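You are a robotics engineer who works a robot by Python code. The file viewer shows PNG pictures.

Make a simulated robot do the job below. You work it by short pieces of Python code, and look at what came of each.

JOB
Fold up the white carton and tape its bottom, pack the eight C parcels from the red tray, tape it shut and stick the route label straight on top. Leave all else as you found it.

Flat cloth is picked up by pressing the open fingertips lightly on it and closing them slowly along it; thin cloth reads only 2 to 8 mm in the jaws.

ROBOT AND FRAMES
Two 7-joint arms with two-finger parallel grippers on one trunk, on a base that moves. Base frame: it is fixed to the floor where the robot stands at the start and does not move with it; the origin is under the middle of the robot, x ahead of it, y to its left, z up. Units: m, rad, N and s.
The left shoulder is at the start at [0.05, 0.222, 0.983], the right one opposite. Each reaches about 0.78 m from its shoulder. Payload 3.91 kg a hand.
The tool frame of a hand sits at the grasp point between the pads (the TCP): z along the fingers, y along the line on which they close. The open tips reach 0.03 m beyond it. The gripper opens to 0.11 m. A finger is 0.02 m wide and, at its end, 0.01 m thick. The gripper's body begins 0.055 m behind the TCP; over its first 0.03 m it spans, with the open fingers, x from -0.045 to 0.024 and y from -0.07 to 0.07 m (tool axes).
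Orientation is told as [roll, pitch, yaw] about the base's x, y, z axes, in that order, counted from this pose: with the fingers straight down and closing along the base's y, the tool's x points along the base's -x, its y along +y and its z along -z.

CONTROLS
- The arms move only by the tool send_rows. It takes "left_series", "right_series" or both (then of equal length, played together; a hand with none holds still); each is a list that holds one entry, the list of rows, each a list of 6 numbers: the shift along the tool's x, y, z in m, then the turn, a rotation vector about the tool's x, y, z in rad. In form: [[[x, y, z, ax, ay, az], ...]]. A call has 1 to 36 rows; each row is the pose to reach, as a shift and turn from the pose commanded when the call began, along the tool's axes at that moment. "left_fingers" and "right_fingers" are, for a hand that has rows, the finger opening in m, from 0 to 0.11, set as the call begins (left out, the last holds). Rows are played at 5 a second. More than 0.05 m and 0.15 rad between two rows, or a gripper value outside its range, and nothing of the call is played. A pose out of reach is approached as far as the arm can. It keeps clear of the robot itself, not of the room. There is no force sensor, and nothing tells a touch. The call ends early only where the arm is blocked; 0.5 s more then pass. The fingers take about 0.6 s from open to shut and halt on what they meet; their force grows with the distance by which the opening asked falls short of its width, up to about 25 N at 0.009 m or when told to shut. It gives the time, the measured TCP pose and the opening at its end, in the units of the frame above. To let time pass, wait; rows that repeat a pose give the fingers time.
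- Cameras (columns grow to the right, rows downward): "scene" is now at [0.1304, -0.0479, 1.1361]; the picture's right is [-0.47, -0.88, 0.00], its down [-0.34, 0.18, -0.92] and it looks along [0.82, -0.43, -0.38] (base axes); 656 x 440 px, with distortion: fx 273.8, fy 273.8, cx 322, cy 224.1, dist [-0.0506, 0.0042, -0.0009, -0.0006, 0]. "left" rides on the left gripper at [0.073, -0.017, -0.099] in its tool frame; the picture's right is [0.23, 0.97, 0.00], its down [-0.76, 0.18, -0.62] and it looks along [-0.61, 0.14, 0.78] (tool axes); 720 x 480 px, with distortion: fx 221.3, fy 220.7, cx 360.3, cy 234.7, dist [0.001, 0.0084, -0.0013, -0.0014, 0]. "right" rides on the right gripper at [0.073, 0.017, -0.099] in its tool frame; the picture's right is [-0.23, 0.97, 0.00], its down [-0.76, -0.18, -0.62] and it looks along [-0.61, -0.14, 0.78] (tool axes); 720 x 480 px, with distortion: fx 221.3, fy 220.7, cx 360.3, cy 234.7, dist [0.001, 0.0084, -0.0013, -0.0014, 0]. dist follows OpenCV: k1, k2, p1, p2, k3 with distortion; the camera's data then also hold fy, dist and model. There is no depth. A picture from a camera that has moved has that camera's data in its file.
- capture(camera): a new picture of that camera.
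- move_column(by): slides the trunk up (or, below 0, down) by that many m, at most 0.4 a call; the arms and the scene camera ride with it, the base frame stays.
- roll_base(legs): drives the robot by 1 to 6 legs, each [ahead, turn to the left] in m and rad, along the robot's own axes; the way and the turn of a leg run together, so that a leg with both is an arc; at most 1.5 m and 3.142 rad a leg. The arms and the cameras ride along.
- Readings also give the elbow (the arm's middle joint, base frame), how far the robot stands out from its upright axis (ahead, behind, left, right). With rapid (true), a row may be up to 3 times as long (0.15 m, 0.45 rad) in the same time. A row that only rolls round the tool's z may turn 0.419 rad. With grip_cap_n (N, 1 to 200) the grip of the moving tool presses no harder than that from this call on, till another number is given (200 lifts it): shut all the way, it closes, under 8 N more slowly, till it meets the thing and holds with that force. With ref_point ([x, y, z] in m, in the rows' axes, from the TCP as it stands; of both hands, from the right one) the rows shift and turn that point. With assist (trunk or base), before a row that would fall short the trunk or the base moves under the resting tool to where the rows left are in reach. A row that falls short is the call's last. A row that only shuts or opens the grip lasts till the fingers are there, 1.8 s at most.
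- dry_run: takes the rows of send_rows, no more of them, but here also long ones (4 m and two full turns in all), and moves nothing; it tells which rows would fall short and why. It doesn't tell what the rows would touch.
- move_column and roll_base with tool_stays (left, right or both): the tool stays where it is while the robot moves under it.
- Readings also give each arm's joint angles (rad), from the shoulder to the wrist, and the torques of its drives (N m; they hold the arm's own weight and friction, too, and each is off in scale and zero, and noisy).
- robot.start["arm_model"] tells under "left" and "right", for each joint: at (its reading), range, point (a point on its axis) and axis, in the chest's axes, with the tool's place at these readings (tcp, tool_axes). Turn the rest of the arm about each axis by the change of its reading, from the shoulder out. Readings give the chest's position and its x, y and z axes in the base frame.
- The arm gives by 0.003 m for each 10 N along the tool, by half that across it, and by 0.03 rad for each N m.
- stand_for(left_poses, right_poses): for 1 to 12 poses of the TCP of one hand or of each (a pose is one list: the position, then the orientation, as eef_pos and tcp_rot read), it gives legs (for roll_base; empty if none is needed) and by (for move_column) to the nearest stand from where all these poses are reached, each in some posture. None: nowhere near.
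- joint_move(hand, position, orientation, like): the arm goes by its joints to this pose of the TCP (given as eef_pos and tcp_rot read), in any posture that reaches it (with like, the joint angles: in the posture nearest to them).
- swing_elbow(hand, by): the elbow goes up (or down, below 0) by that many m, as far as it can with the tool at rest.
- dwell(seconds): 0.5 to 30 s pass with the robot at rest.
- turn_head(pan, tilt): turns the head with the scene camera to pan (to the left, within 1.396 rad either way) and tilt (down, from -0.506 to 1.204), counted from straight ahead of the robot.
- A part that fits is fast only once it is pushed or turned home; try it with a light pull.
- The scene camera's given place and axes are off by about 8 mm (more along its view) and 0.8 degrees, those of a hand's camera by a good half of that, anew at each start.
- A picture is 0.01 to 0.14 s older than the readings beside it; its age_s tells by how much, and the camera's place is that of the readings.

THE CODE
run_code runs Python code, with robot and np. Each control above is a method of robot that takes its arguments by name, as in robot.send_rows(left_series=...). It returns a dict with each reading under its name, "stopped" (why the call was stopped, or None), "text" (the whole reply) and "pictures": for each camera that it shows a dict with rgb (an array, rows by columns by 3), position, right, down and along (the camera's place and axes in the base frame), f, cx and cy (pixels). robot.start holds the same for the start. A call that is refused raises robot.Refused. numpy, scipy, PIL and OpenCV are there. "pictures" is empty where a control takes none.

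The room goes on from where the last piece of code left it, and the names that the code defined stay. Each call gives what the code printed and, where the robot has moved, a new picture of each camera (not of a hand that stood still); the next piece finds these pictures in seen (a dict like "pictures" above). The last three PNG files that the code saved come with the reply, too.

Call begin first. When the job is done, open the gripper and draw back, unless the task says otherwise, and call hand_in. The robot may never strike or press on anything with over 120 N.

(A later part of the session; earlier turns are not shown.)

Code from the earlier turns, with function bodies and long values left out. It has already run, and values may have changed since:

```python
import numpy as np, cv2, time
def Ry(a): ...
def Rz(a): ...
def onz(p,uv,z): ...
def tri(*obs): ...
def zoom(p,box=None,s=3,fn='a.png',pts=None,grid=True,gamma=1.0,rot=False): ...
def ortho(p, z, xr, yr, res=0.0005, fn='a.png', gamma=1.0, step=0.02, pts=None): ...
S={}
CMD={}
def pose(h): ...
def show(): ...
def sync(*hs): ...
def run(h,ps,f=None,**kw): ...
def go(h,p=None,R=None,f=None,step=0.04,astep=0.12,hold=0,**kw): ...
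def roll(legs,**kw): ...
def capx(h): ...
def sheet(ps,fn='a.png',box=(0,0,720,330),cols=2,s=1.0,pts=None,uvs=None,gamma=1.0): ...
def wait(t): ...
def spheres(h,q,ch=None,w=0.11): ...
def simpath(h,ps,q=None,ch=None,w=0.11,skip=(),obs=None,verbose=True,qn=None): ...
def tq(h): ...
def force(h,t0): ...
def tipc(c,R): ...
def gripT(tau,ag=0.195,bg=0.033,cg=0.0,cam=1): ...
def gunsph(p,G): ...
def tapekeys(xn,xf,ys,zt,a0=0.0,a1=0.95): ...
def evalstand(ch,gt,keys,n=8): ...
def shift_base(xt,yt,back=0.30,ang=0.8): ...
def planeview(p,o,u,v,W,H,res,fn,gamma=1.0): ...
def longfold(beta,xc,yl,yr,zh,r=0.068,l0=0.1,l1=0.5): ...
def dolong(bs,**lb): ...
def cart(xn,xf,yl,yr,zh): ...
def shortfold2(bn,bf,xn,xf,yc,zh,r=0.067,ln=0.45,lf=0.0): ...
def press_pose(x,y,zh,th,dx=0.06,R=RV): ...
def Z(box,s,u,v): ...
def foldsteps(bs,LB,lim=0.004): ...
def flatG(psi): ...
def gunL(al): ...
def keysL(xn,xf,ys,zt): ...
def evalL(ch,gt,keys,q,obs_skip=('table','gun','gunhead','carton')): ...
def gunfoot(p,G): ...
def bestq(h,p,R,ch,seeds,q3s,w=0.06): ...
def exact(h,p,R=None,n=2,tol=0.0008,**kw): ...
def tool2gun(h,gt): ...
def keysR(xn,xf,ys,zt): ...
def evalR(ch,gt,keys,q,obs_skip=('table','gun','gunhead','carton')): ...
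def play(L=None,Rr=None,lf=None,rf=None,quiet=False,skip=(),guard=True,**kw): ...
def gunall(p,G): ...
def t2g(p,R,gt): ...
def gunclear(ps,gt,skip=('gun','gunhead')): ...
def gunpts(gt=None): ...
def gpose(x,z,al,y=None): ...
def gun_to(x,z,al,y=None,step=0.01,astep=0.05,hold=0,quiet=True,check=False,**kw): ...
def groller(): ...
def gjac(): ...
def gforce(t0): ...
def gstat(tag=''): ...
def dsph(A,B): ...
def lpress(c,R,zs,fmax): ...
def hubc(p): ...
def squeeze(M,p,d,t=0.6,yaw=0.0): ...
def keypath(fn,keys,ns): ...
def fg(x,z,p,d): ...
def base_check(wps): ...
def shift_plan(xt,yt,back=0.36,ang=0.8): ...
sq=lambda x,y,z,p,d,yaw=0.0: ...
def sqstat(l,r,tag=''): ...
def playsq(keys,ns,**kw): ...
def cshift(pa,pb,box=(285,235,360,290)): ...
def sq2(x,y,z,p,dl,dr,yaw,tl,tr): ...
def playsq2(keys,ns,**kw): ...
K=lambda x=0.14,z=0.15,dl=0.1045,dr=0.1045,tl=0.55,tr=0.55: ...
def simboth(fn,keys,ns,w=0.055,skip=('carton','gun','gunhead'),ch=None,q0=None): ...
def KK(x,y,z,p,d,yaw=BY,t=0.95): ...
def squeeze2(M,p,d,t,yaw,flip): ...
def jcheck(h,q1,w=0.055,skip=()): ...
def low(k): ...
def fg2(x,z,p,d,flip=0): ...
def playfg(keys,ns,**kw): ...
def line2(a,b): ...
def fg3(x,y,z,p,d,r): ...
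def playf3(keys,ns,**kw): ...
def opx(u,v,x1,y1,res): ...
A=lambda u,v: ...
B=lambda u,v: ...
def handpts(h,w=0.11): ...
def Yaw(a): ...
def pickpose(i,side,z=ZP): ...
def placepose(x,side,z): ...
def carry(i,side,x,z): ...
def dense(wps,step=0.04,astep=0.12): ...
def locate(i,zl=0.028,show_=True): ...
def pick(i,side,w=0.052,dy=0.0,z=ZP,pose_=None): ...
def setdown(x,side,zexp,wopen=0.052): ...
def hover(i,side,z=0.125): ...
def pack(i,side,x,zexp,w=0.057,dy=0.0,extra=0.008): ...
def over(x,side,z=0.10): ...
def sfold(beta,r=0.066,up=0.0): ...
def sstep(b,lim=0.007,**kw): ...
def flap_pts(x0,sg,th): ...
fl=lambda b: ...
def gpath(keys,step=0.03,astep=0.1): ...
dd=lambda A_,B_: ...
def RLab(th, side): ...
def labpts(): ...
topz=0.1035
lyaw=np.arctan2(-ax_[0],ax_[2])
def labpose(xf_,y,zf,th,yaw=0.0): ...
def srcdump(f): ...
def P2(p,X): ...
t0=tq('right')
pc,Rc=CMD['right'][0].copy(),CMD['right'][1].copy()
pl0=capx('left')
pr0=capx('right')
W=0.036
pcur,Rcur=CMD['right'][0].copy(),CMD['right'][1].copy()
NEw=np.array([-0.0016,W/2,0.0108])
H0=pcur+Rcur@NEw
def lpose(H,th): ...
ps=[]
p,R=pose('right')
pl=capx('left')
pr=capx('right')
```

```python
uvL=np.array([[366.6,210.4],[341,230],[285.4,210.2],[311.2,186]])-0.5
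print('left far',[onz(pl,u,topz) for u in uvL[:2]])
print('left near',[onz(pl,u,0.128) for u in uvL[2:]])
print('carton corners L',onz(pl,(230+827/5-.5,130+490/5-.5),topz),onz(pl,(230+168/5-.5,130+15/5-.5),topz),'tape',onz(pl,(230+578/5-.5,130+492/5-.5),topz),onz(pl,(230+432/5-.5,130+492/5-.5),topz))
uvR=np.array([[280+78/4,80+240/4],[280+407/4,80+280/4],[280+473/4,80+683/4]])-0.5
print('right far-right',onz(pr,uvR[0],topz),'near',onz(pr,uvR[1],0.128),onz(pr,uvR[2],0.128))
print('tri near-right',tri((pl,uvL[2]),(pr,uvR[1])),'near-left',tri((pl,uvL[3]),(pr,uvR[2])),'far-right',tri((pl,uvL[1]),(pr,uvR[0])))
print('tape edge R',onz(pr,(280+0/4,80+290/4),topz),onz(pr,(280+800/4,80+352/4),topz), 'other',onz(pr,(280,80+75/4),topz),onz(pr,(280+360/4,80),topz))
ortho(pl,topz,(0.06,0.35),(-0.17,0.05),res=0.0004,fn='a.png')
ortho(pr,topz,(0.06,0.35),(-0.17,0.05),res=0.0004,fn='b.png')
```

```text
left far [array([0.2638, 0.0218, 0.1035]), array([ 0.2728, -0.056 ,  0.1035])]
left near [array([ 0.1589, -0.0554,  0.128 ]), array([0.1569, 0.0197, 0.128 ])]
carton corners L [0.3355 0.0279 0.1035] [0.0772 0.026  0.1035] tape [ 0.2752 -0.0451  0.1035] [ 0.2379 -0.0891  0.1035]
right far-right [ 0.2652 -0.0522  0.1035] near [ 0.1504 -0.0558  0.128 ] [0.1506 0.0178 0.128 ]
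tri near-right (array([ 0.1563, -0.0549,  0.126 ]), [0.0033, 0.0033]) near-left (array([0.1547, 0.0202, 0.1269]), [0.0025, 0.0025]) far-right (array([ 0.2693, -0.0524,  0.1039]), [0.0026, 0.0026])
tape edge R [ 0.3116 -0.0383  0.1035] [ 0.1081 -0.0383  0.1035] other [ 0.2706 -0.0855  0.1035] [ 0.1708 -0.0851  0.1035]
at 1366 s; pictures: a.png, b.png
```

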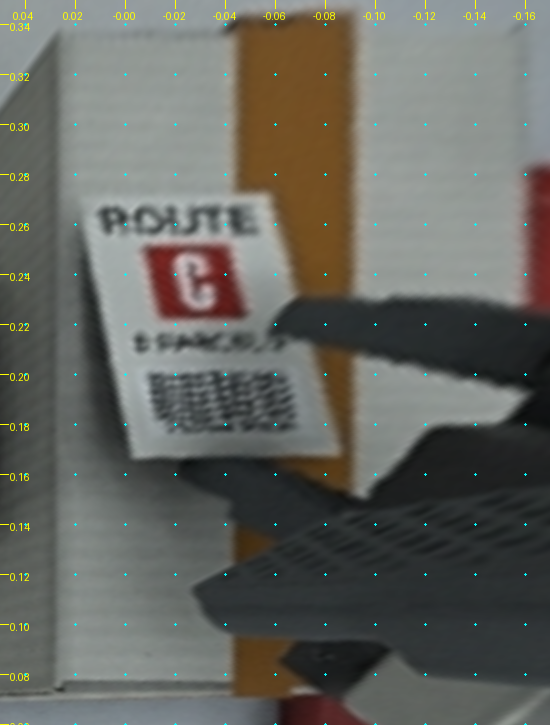

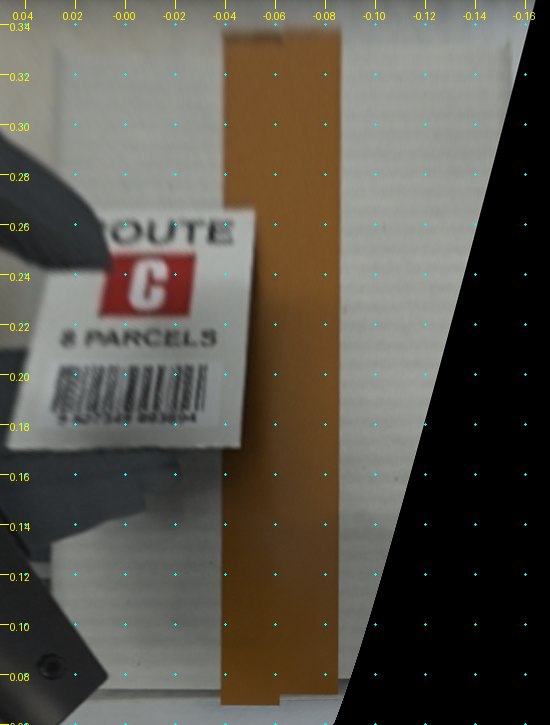

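```python
p1,R1=CMD['right'][0].copy(),CMD['right'][1].copy()
ps=[(p1+np.array([-0.001*s,0,-0.004*s]),R1) for s in (0.33,0.67,1)]
ps+=[(p1+np.array([-0.001-0.001*k,0,-0.004]),R1) for k in range(1,11)]
run('right',ps,skip=('carton',))
p,R=pose('right'); print('tip low',p+R@np.array([0,W/2+0.01,0.03]),'pad end',p+R@np.array([0,W/2,0.03]))
pl=capx('left'); pr=capx('right')
ortho(pl,topz,(0.06,0.35),(-0.17,0.05),res=0.0004,fn='a.png')
sheet([pr],fn='b.png',box=(260,80,480,280),cols=1,s=4)
```

```text
right at [ 0.1465 -0.0179  0.1456] rpy [-0.717  0.015  1.559] err mm [-0.6 -1.7 -2.3] rot [-0.005  0.004 -0.003] w 0.0361
tip low [ 0.1451 -0.0185  0.1046] pad end [ 0.1526 -0.0185  0.1112]
at 1369 s; pictures: scene, right, a.png, b.png
```

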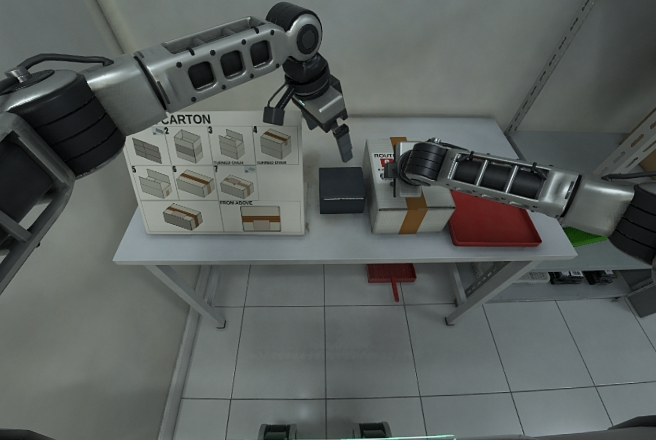

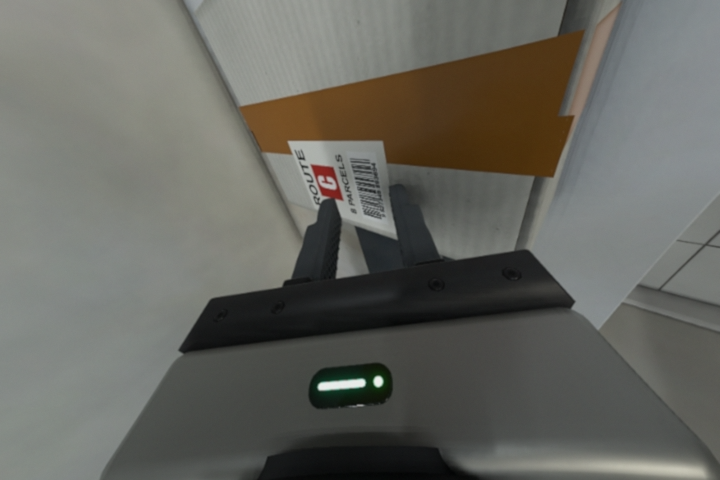

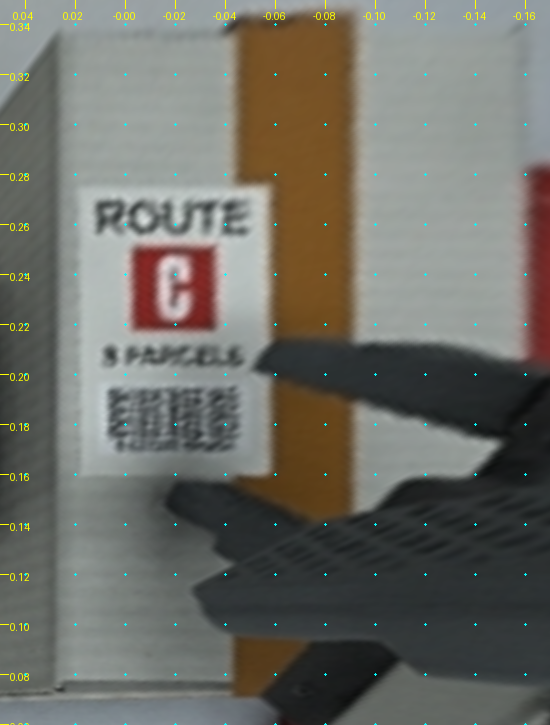

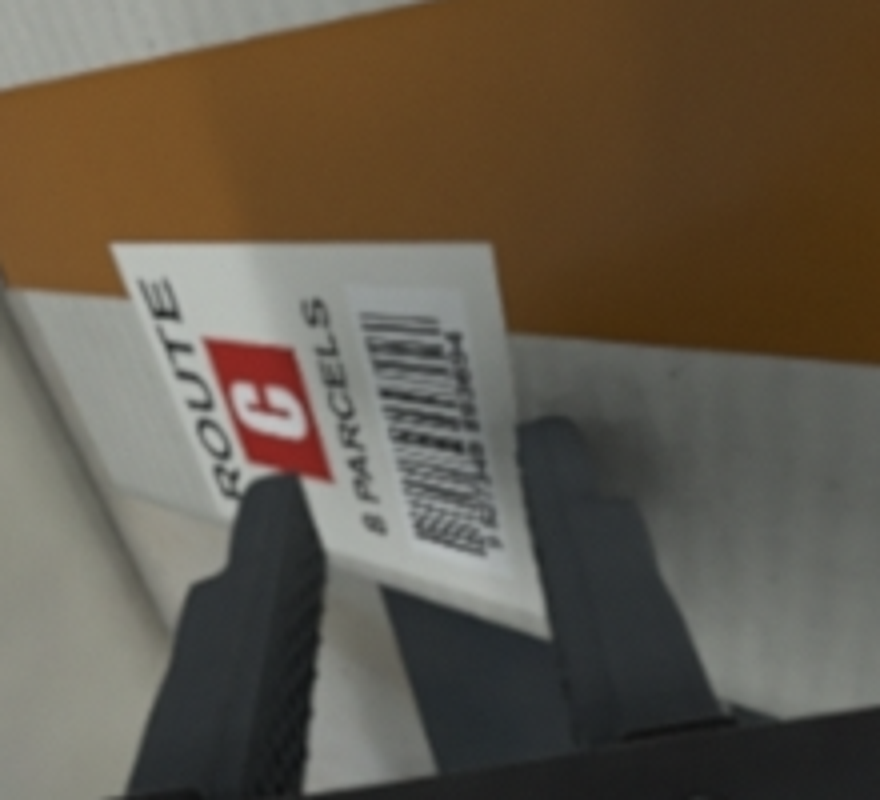

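```python
p2,R2=CMD['right'][0].copy(),CMD['right'][1].copy()
run('right',[(p2+np.array([-0.004,0,0.002]),R2),(p2+np.array([-0.01,0,0.012]),R2),(p2+np.array([-0.012,0,0.035]),R2),(p2+np.array([-0.012,0,0.06]),R2)],skip=('carton',))
pl=capx('left'); pr=capx('right')
ortho(pl,topz,(0.06,0.35),(-0.17,0.05),res=0.0003,fn='a.png')
ortho(pr,topz,(0.06,0.35),(-0.17,0.05),res=0.0003,fn='b.png')
```

```text
right at [ 0.1362 -0.0179  0.206 ] rpy [-0.718  0.014  1.56 ] err mm [ 1.1 -1.7 -1.9] rot [-0.004  0.003 -0.002] w 0.0361
at 1370 s; pictures: scene, right, a.png, b.png
```

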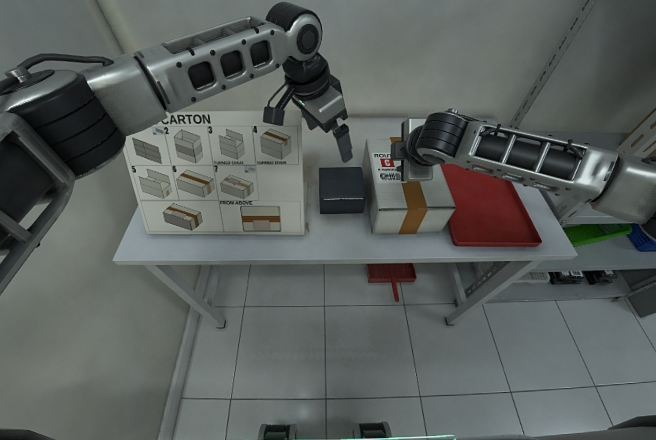

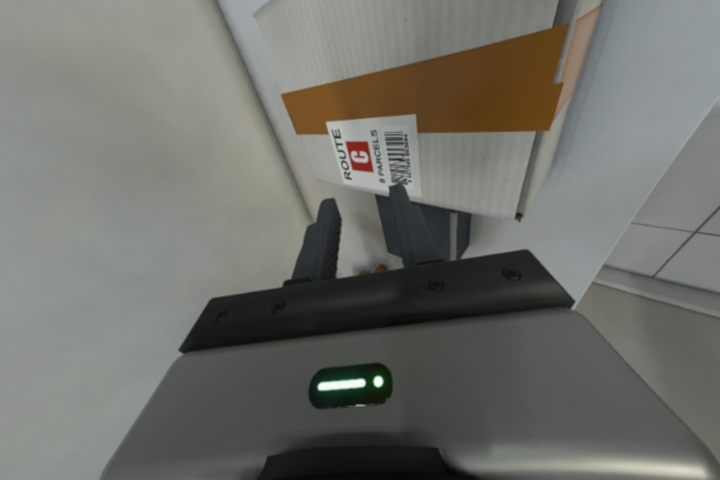

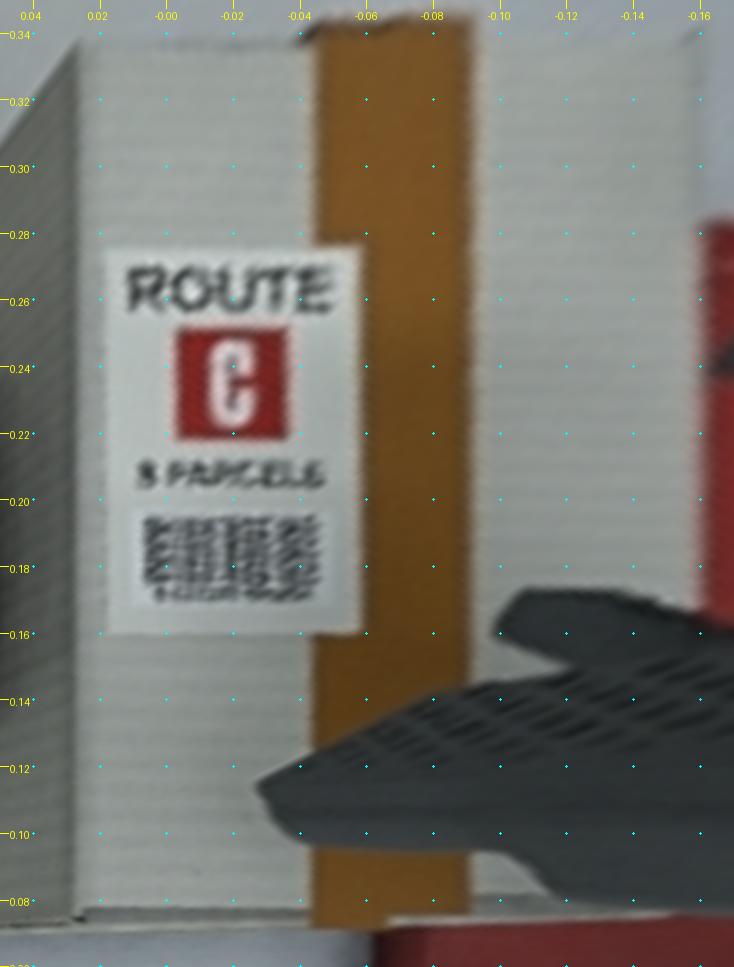

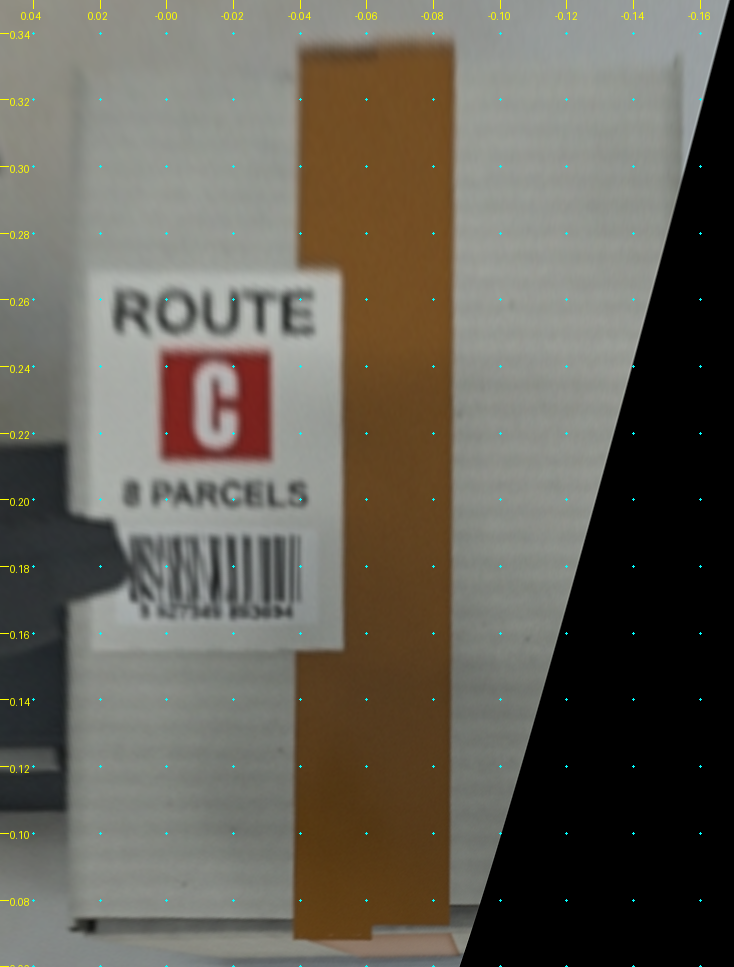

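```python
def Rpress(th,yaw=0): return Rz(yaw)@RLab(th,-1)
SL=spheres('left',np.array(S['left_joint angles']),w=0.11)
for th in (0.95,1.1,1.25,1.4):
  for yaw in (0,0.4):
    R=Rpress(th,yaw)
    wps=[CMD['right'],tipc((0.165,-0.016,0.17),R),tipc((0.165,-0.016,topz+0.008),R),tipc((0.26,-0.016,topz+0.008),R),tipc((0.26,0.012,topz+0.008),R),tipc((0.26,-0.045,topz+0.008),R)]
    print(th,yaw,end=' ')
    out=simpath('right',dense(wps),w=0.0,skip=('carton',))
print(type(out), out if not isinstance(out,(list,tuple)) else [type(o) for o in out])
```

```text
0.95 0 right n 10 ikerr 0.000 margin 0.53 clear (0.037, 'disp', 7) q [ 1.16  0.28 -1.46  0.64  1.   -0.69 -1.  ]
0.95 0.4 right n 13 ikerr 0.000 margin 0.45 clear (0.037, 'disp', 10) q [ 1.17  0.29 -1.43  0.48  1.56 -0.64 -1.89]
1.1 0 right n 12 ikerr 0.005 margin 0.10 clear (0.038, 'disp', 9) q [ 1.22  0.04 -1.34  0.14  1.24 -0.78 -1.43]
1.1 0.4 right n 13 ikerr 0.014 margin 0.00 clear (0.032, 'disp', 10) q [ 1.23  0.05 -1.42  0.03  1.67 -0.81 -2.12]
1.25 0 right n 13 ikerr 0.040 margin 0.33 clear (0.036, 'disp', 10) q [ 1.32  0.18 -1.9   0.43  1.73 -0.87 -1.27]
1.25 0.4 right n 14 ikerr 0.043 margin 0.17 clear (0.035, 'disp', 11) q [ 1.28  0.23 -1.76  0.43  1.78 -0.9  -1.8 ]
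1.4 0 right n 14 ikerr 0.065 margin 0.42 clear (0.039, 'disp', 11) q [ 1.33  0.19 -1.88  0.45  1.78 -1.02 -1.3 ]
1.4 0.4 right n 15 ikerr 0.067 margin 0.38 clear (0.038, 'disp', 12) q [ 1.31  0.21 -1.8   0.43  1.79 -1.04 -1.76]
<class 'tuple'> [<class 'list'>, <class 'numpy.float64'>, <class 'numpy.float64'>, <class 'tuple'>]
at 1370 s; pictures: none, as the robot has not moved
```

```python
go('left',np.array([0.0,0.14,0.32]),CMD['left'][1])
go('right',np.array([0.03,-0.04,0.27]),Rpress(1.1),f=0.0)
print(base_check([(-0.442,0.16,0),(-0.29,0.16,0)]))
show()
```

```text
left at [0.0009 0.1407 0.3213] rpy [ 0.002 -0.3   -1.   ] err mm [0.9 0.7 1.3] rot [ 0.001 -0.002  0.001] w 0.1101
right at [ 0.0296 -0.0413  0.2687] rpy [-0.469  0.008  1.571] err mm [-0.4 -1.3 -1.3] rot [-0.008  0.002  0.   ] w 0.0
(0.063, 'card', 'left', array([-0.29,  0.16,  0.  ]))
left [0.0009 0.1409 0.3212] [ 0.002 -0.3   -1.   ] w 0.1101 q [1.487, 0.351, -1.433, 1.74, 1.398, -1.412, 0.382] elb [-0.1028  0.4628  0.4702]
right [ 0.0296 -0.0413  0.2687] [-0.469  0.008  1.571] w 0.0 q [1.293, 0.927, -1.424, 2.049, 0.958, -1.381, -0.424] elb [-0.1998 -0.2888  0.4384]
base [-0.4424  0.1603 -0.002 ] chest [-0.4403  0.1605  0.4903] travel [-0.485, -0.003] t 1373.4
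at 1373 s; pictures: scene, right, left
```

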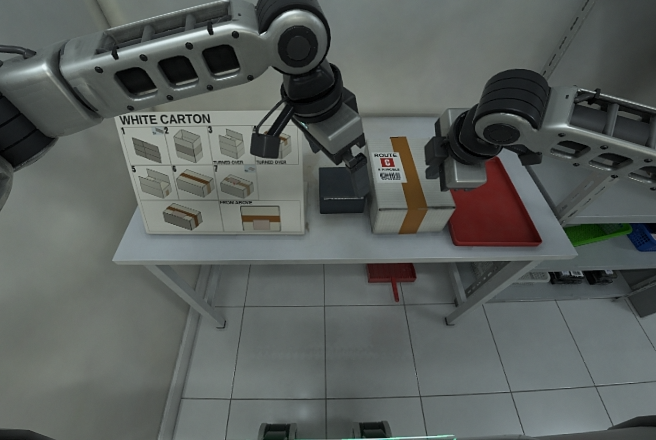

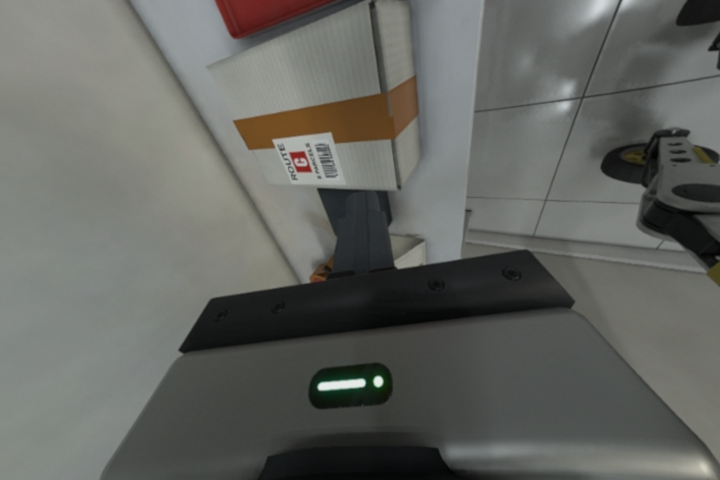

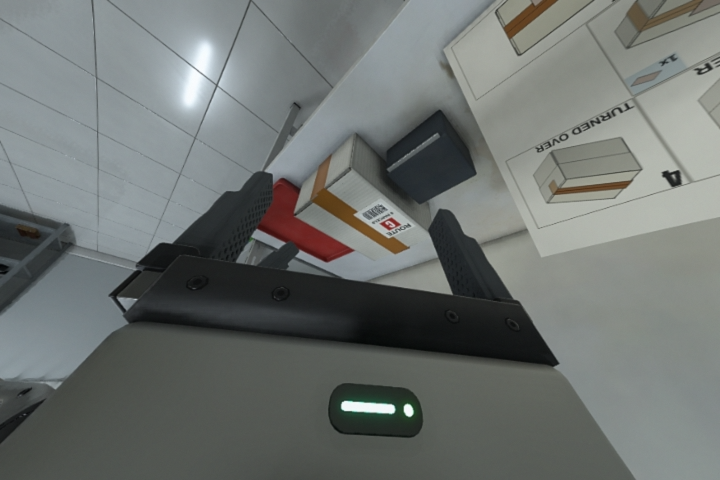

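```python
roll([[0.14,0.0]]); wait(.5); sync(); show()
ps=capx('scene')
zoom(ps,fn='a.png',s=2,grid=False)
pl=capx('left'); pr=capx('right')
ortho(pr,topz,(0.06,0.35),(-0.17,0.05),res=0.0004,fn='b.png')
```

```text
base [-0.3009  0.1597  0.    ]
left [0.1409 0.1415 0.3195] [ 0.002 -0.3   -1.   ] w 0.1101 q [1.487, 0.351, -1.433, 1.74, 1.398, -1.412, 0.382] elb [0.0395 0.4669 0.47  ]
right [ 0.1716 -0.041   0.2686] [-0.47   0.006  1.569] w 0.0 q [1.293, 0.925, -1.424, 2.047, 0.96, -1.381, -0.424] elb [-0.0621 -0.2887  0.4383]
base [-0.3003  0.1597  0.    ] chest [-0.2989  0.1593  0.4895] travel [-0.484, -0.001] t 1375.5
at 1376 s; pictures: scene, right, left, a.png, b.png
```

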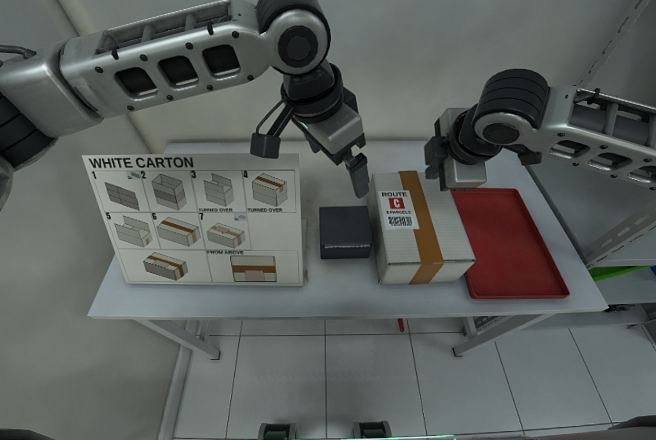

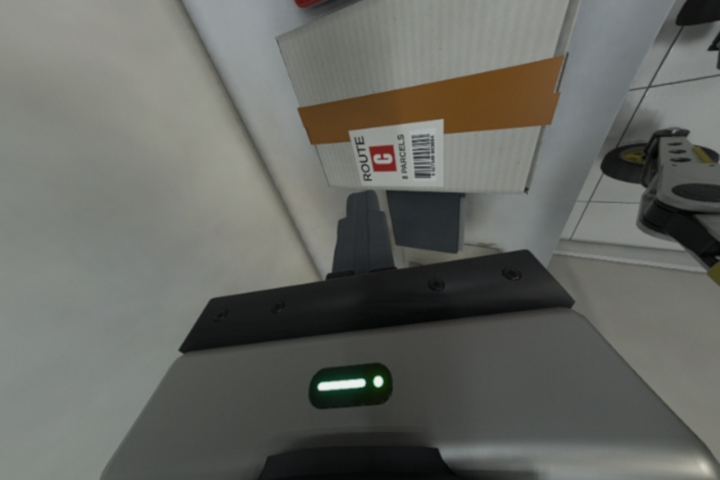

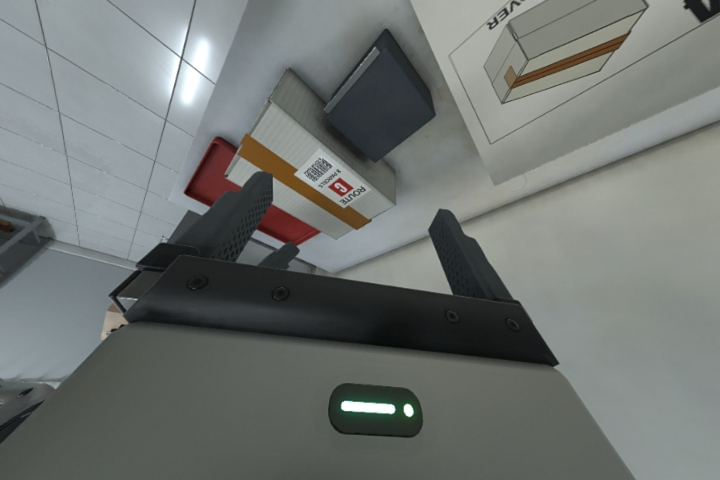

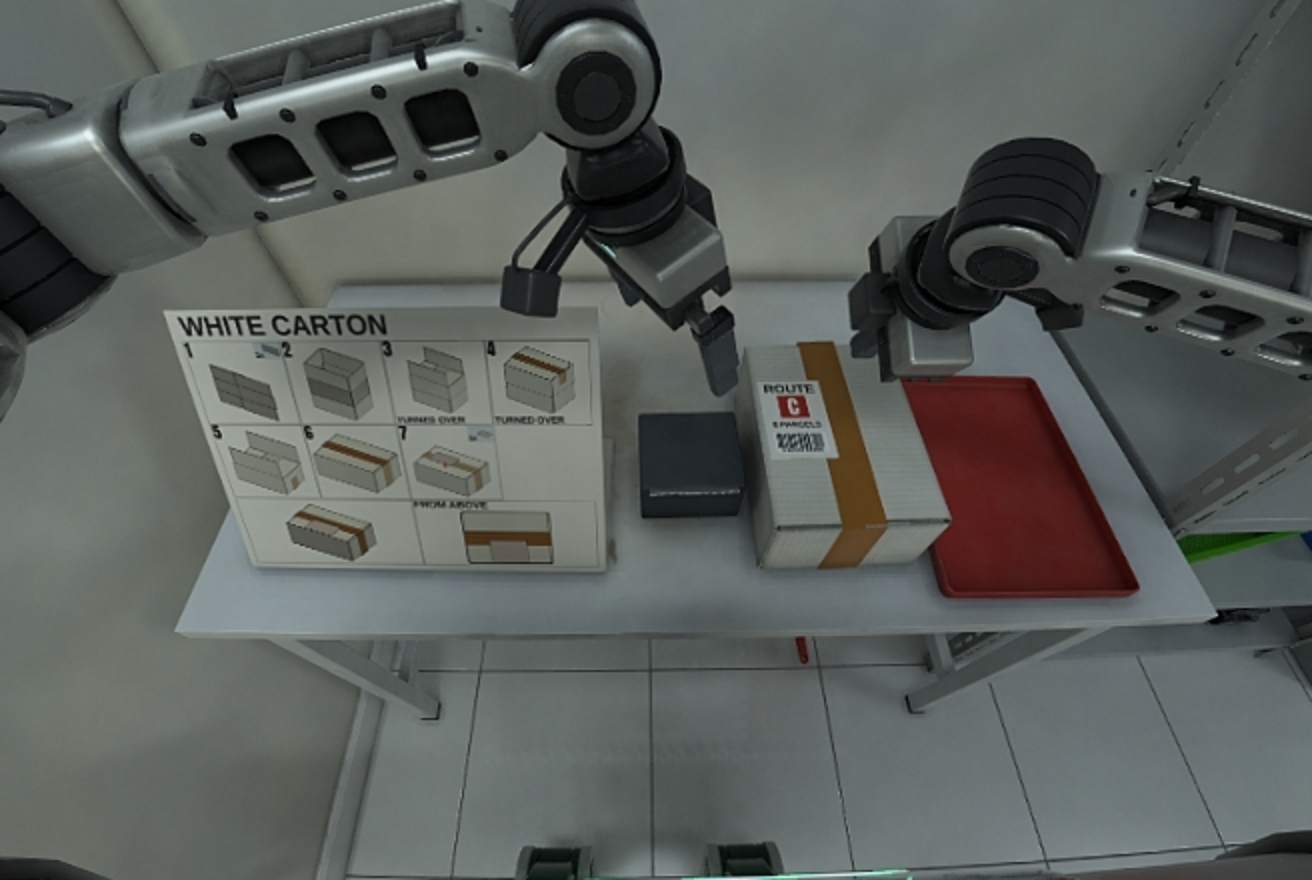

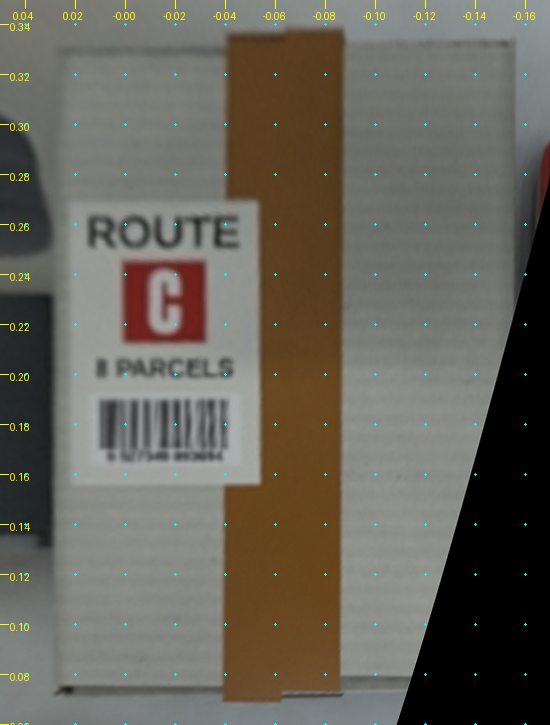

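```python
RP=Rpress(np.pi/2-0.05)
cx_,cy_=0.214,-0.016
out=simpath('right',dense([CMD['right'],tipc((cx_,cy_,0.17),RP),tipc((cx_,cy_,topz+0.008),RP),tipc((0.262,0.01,topz+0.008),RP),tipc((0.166,-0.042,topz+0.008),RP)]),w=0.0,skip=('carton',))
SL=spheres('left',np.array(S['left_joint angles']),w=0.11)
print('gap to left',min(dd(SL,spheres('right',q,w=0.0)) for q in out[0]))
```

```text
right n 12 ikerr 0.000 margin 0.47 clear (0.039, 'disp', 8) q [ 1.14  0.73 -1.52  1.59  1.2  -1.31 -0.67]
gap to left 0.07851756054501502
at 1376 s; pictures: none, as the robot has not moved
```

```python
go('right',*tipc((cx_,cy_,0.16),RP))
go('right',*tipc((cx_,cy_,topz+0.024),RP),step=0.01,skip=('carton',))
def tipz(): p,R=pose('right'); return p+R@np.array([0,0,0.019])
go('right',*tipc((cx_,cy_,topz+0.020),RP),skip=('carton',),quiet=True)
t0=tq('right')
for dz in (0.017,0.015,0.013,0.012,0.011,0.010,0.009,0.008,0.007):
    go('right',*tipc((cx_,cy_,topz+dz),RP),skip=('carton',),quiet=True)
    F=force('right',t0); print(dz,tipz()-[0,0,topz],F)
    if abs(F[2])>10: break
pl=capx('left'); pr=capx('right')
sheet([pl],fn='a.png',box=(230,110,420,260),cols=1,s=5)
```

```text
right at [ 0.2122 -0.0146  0.1809] rpy [-0.048 -0.004  1.573] err mm [-0.9  1.4  1.9] rot [0.004 0.002 0.002] w 0.0
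right at [ 0.2123 -0.0144  0.1491] rpy [-0.046 -0.004  1.573] err mm [-0.8  1.6  2.6] rot [0.004 0.004 0.002] w 0.0
0.017 [ 0.2122 -0.0149  0.0187] [ 0.1315  0.1044 -0.1305]
0.015 [ 0.2132 -0.0154  0.0188] [-0.4783 -0.0802  0.3823]
0.013 [ 0.2127 -0.015   0.0154] [-0.3369 -0.209   0.3627]
0.012 [ 0.2139 -0.0144  0.0153] [-0.0078  0.1715  0.2685]
0.011 [ 0.2135 -0.0145  0.0133] [-0.2964 -0.0396  0.7351]
0.01 [ 0.2128 -0.0145  0.0126] [-0.3202  0.2274  0.4389]
0.009 [ 0.2133 -0.0148  0.0114] [-0.4149 -0.1103  0.8674]
0.008 [ 0.2133 -0.0148  0.0113] [ 0.315   0.6211 -0.3512]
0.007 [ 0.2134 -0.0148  0.0109] [-0.6848 -0.2633  2.8036]
at 1383 s; pictures: scene, right, a.png
```

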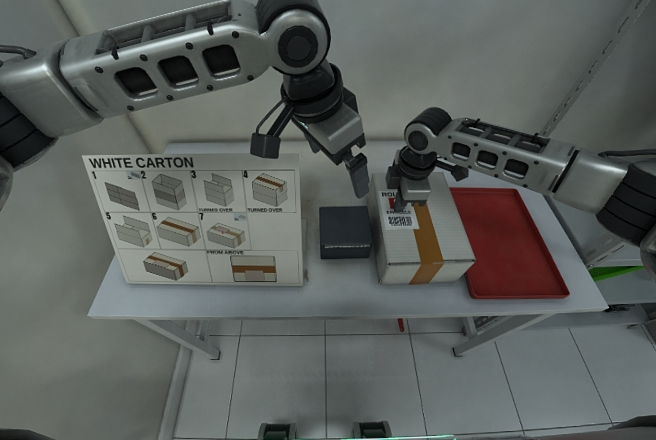

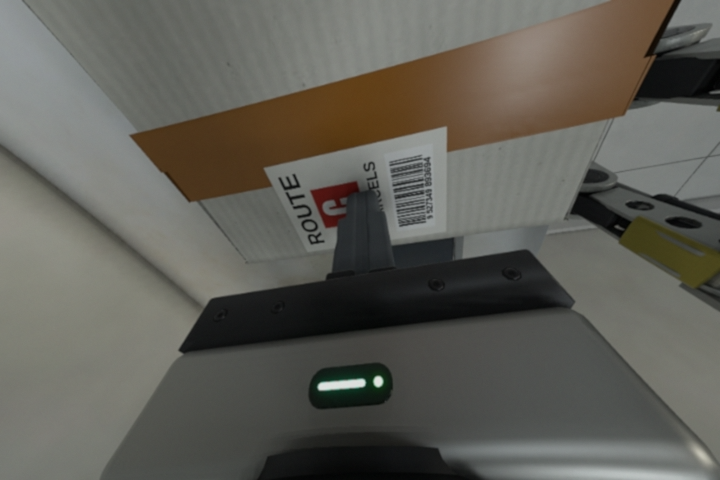

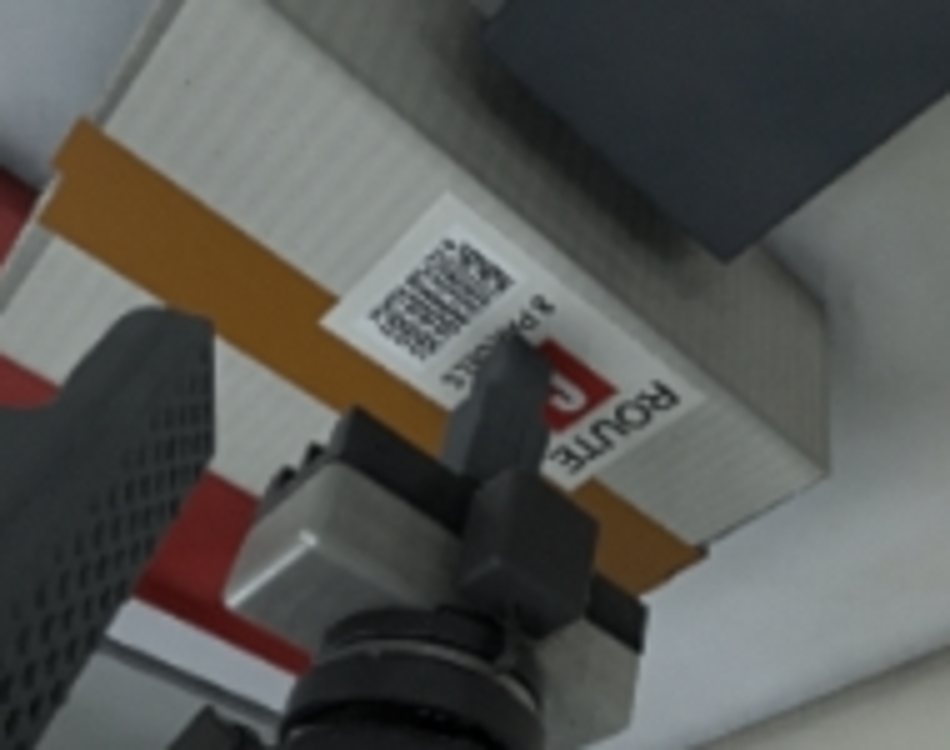

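```python
for dz in (0.006,0.005,0.004,0.003,0.002):
    go('right',*tipc((cx_,cy_,topz+dz),RP),skip=('carton',),quiet=True)
    F=force('right',t0); print(dz,tipz()-[0,0,topz],F)
    if abs(F[2])>9: break
wait(1.0); print(force('right',t0))
pl=capx('left'); pr=capx('right')
go('right',*tipc((cx_,cy_,topz+0.03),RP),step=0.008,skip=('carton',))
pr2=capx('right')
sheet([pr,pr2],fn='a.png',box=(100,0,700,300),cols=1,s=2)
```

```text
0.006 [ 0.2132 -0.0154  0.0098] [-0.4894 -0.4614  4.8892]
0.005 [ 0.2132 -0.0154  0.0097] [-2.2104 -1.0651  7.7891]
0.004 [ 0.2132 -0.0154  0.0097] [-2.8791 -1.3412  9.0573]
[-0.9599 -0.6647  7.3535]
right at [ 0.2113 -0.0152  0.1563] rpy [-0.05  -0.003  1.574] err mm [-1.8  0.8  3.8] rot [0.003 0.    0.003] w 0.0
at 1386 s; pictures: scene, right, a.png
```

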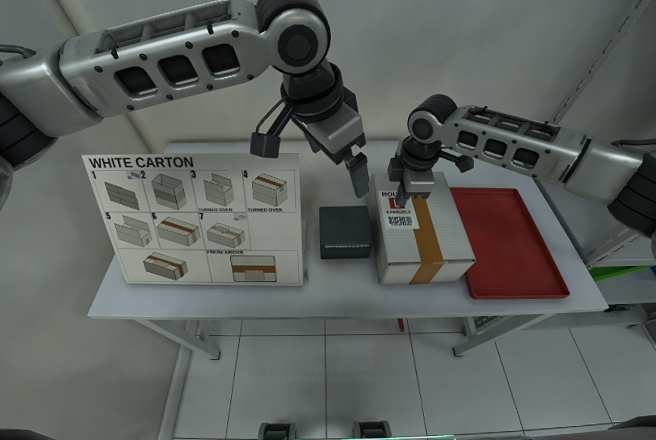

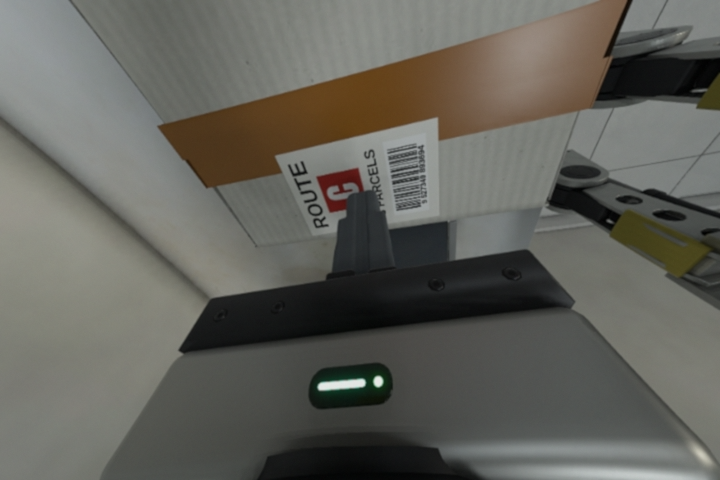

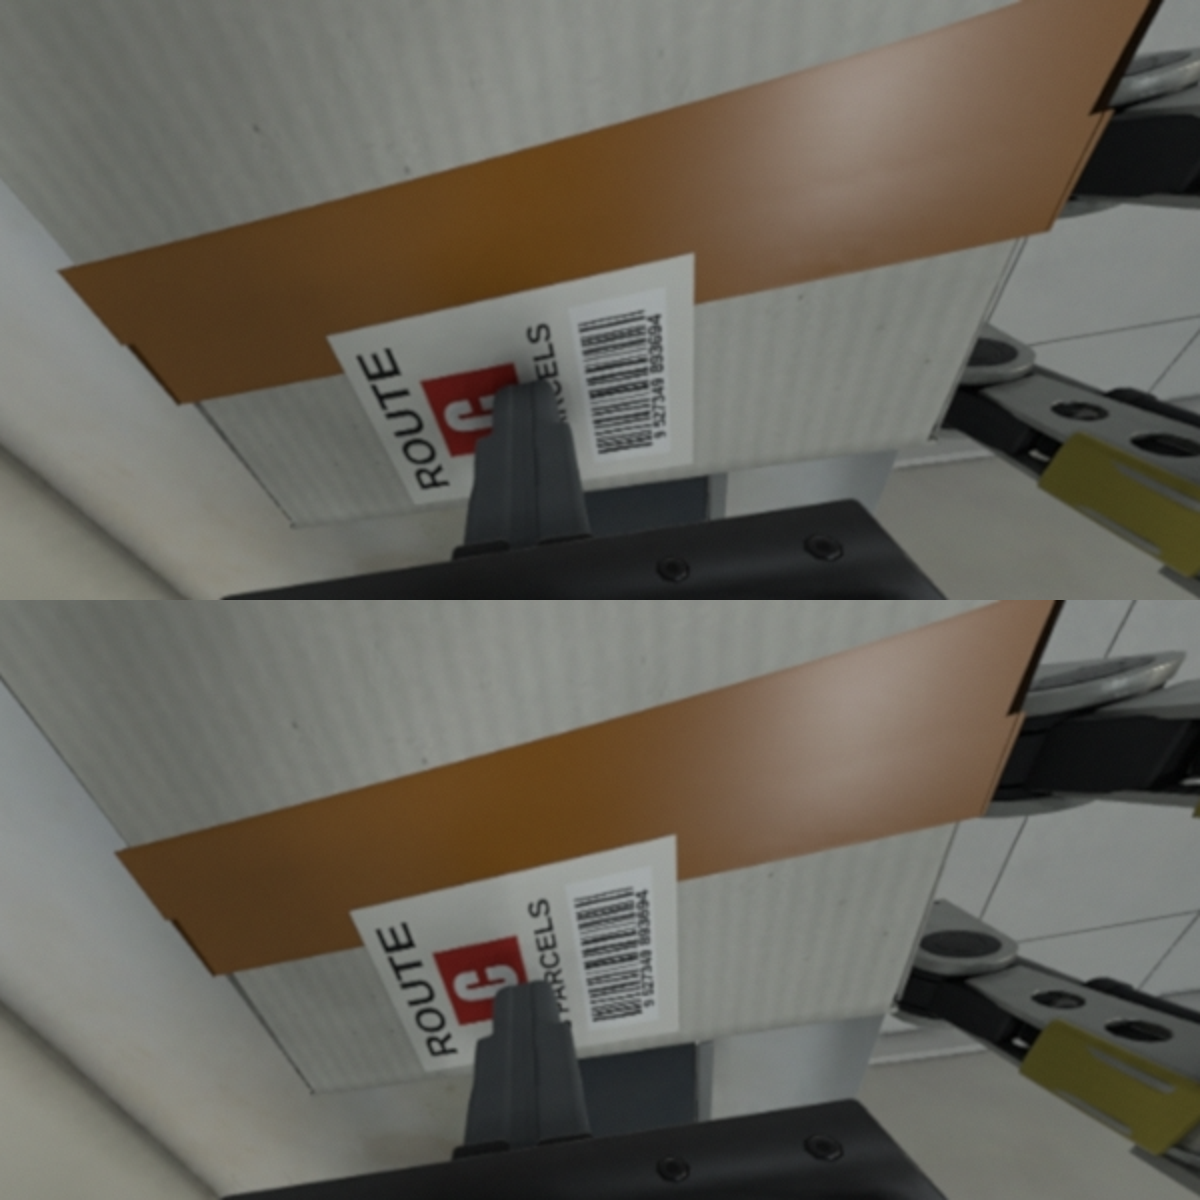

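```python
def press(x,y,Fmax=8.0):
    go('right',*tipc((x,y,topz+0.024),RP),step=0.02,skip=('carton',),quiet=True)
    go('right',*tipc((x,y,topz+0.015),RP),step=0.005,skip=('carton',),quiet=True)
    t0=tq('right')
    for dz in (0.010,0.008,0.0065,0.005,0.004,0.003,0.002):
        go('right',*tipc((x,y,topz+dz),RP),skip=('carton',),quiet=True)
        F=force('right',t0)
        if F[2]>Fmax: break
    wait(.5)
    print((x,y),dz,tipz()-[0,0,topz],F)
    go('right',*tipc((x,y,topz+0.024),RP),step=0.01,skip=('carton',),quiet=True)
for x,y in [(0.168,0.007),(0.168,-0.042),(0.258,-0.042),(0.258,0.007)]:
    press(x,y)
pr=capx('right'); ortho(pr,topz,(0.06,0.35),(-0.17,0.05),res=0.0004,fn='b.png')
```

```text
(0.168, 0.007) 0.005 [0.1681 0.0082 0.0108] [-2.8609 -1.3945  8.3246]
(0.168, -0.042) 0.004 [ 0.169  -0.0406  0.0098] [-2.4232 -1.8621 10.0921]
(0.258, -0.042) 0.004 [ 0.2583 -0.042   0.0086] [-3.233  -1.8112 10.0332]
(0.258, 0.007) 0.004 [0.2575 0.0075 0.0104] [-2.2911 -1.1835  8.5285]
at 1407 s; pictures: scene, right, b.png
```

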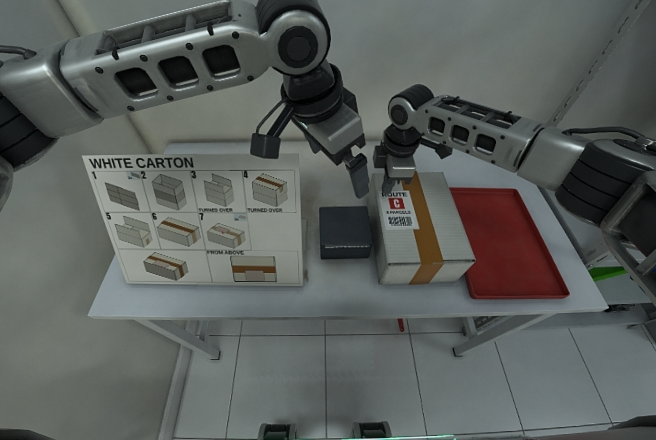

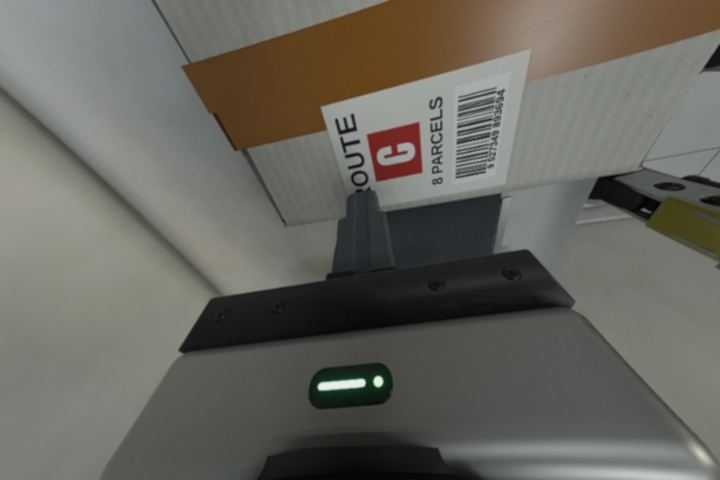

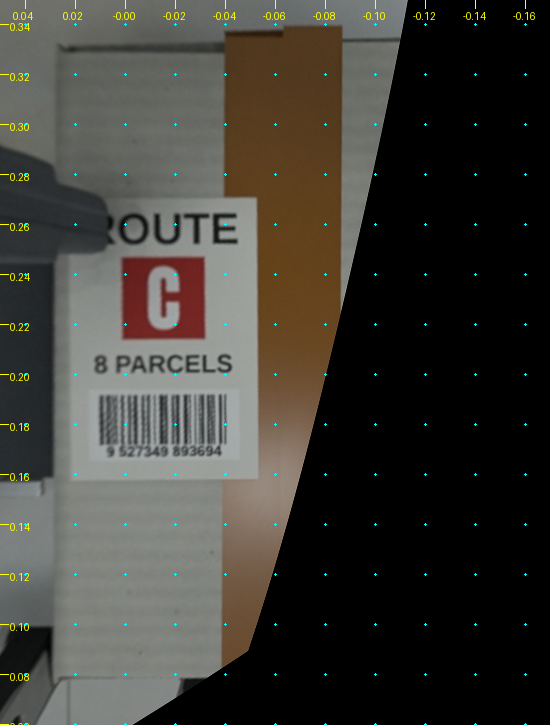

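```python
for x,y in [(0.258,-0.017),(0.236,-0.017),(0.228,0.007),(0.198,0.007),(0.191,-0.017),(0.168,-0.017),(0.198,-0.042),(0.228,-0.042)]:
    press(x,y,7.5)
pl0=capx('left')
x,y=0.225,-0.017
go('right',*tipc((x,y,topz+0.024),RP),step=0.02,skip=('carton',),quiet=True)
go('right',*tipc((x,y,topz+0.015),RP),step=0.005,skip=('carton',),quiet=True)
t0=tq('right')
for dz in (0.011,0.009,0.008,0.007,0.006):
    go('right',*tipc((x,y,topz+dz),RP),skip=('carton',),quiet=True)
    F=force('right',t0); print(dz,tipz()-[0,0,topz],F)
    if F[2]>1.8: break
pl0=capx('left'); pr0=capx('right')
for k in range(1,4):
    go('right',*tipc((x-0.003*k,y,topz+dz),RP),step=0.0015,skip=('carton',),quiet=True)
    print(tipz()-[0,0,topz],force('right',t0))
pl=capx('left'); pr=capx('right')
ortho(pr0,topz,(0.12,0.35),(-0.12,0.05),res=0.0003,fn='a.png');ortho(pr,topz,(0.12,0.35),(-0.12,0.05),res=0.0003,fn='b.png')
sheet([pl0,pl],fn='c.png',box=(230,110,420,260),cols=1,s=4)
```

```text
(0.258, -0.017) 0.004 [ 0.2577 -0.0139  0.0117] [-2.7845 -0.4484  8.791 ]
(0.236, -0.017) 0.004 [ 0.2361 -0.016   0.0095] [-2.5497 -1.4103  9.4316]
(0.228, 0.007) 0.004 [0.2283 0.0077 0.0112] [-2.81   -2.2701  9.6535]
(0.198, 0.007) 0.004 [0.1973 0.0067 0.0116] [-2.5967 -1.6735  8.4648]
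(0.191, -0.017) 0.005 [ 0.1924 -0.0165  0.0094] [-2.4653 -1.2326  7.6269]
(0.168, -0.017) 0.005 [ 0.1684 -0.0165  0.01  ] [-1.5147 -1.2784  7.8183]
(0.198, -0.042) 0.004 [ 0.1982 -0.0417  0.0103] [-2.7587 -1.8542  8.7934]
(0.228, -0.042) 0.002 [ 0.2289 -0.0408  0.0096] [ 0.8574 -0.7317  8.8095]
0.011 [ 0.2256 -0.0155  0.0129] [-0.6439 -0.1052  0.8235]
0.009 [ 0.225  -0.0161  0.0108] [-0.5298  0.1384  0.4246]
0.008 [ 0.2251 -0.0161  0.0115] [ 0.022  -0.0651  0.4971]
0.007 [ 0.2251 -0.0161  0.0115] [-1.125  -0.3977  2.3746]
[ 0.2233 -0.0156  0.0098] [5.0047 1.1346 2.035 ]
[ 0.2186 -0.0162  0.0106] [4.9038 1.4207 1.9778]
[ 0.2193 -0.016   0.0108] [5.0367 1.5236 2.5575]
at 1452 s; pictures: scene, right, a.png, b.png, c.png
```

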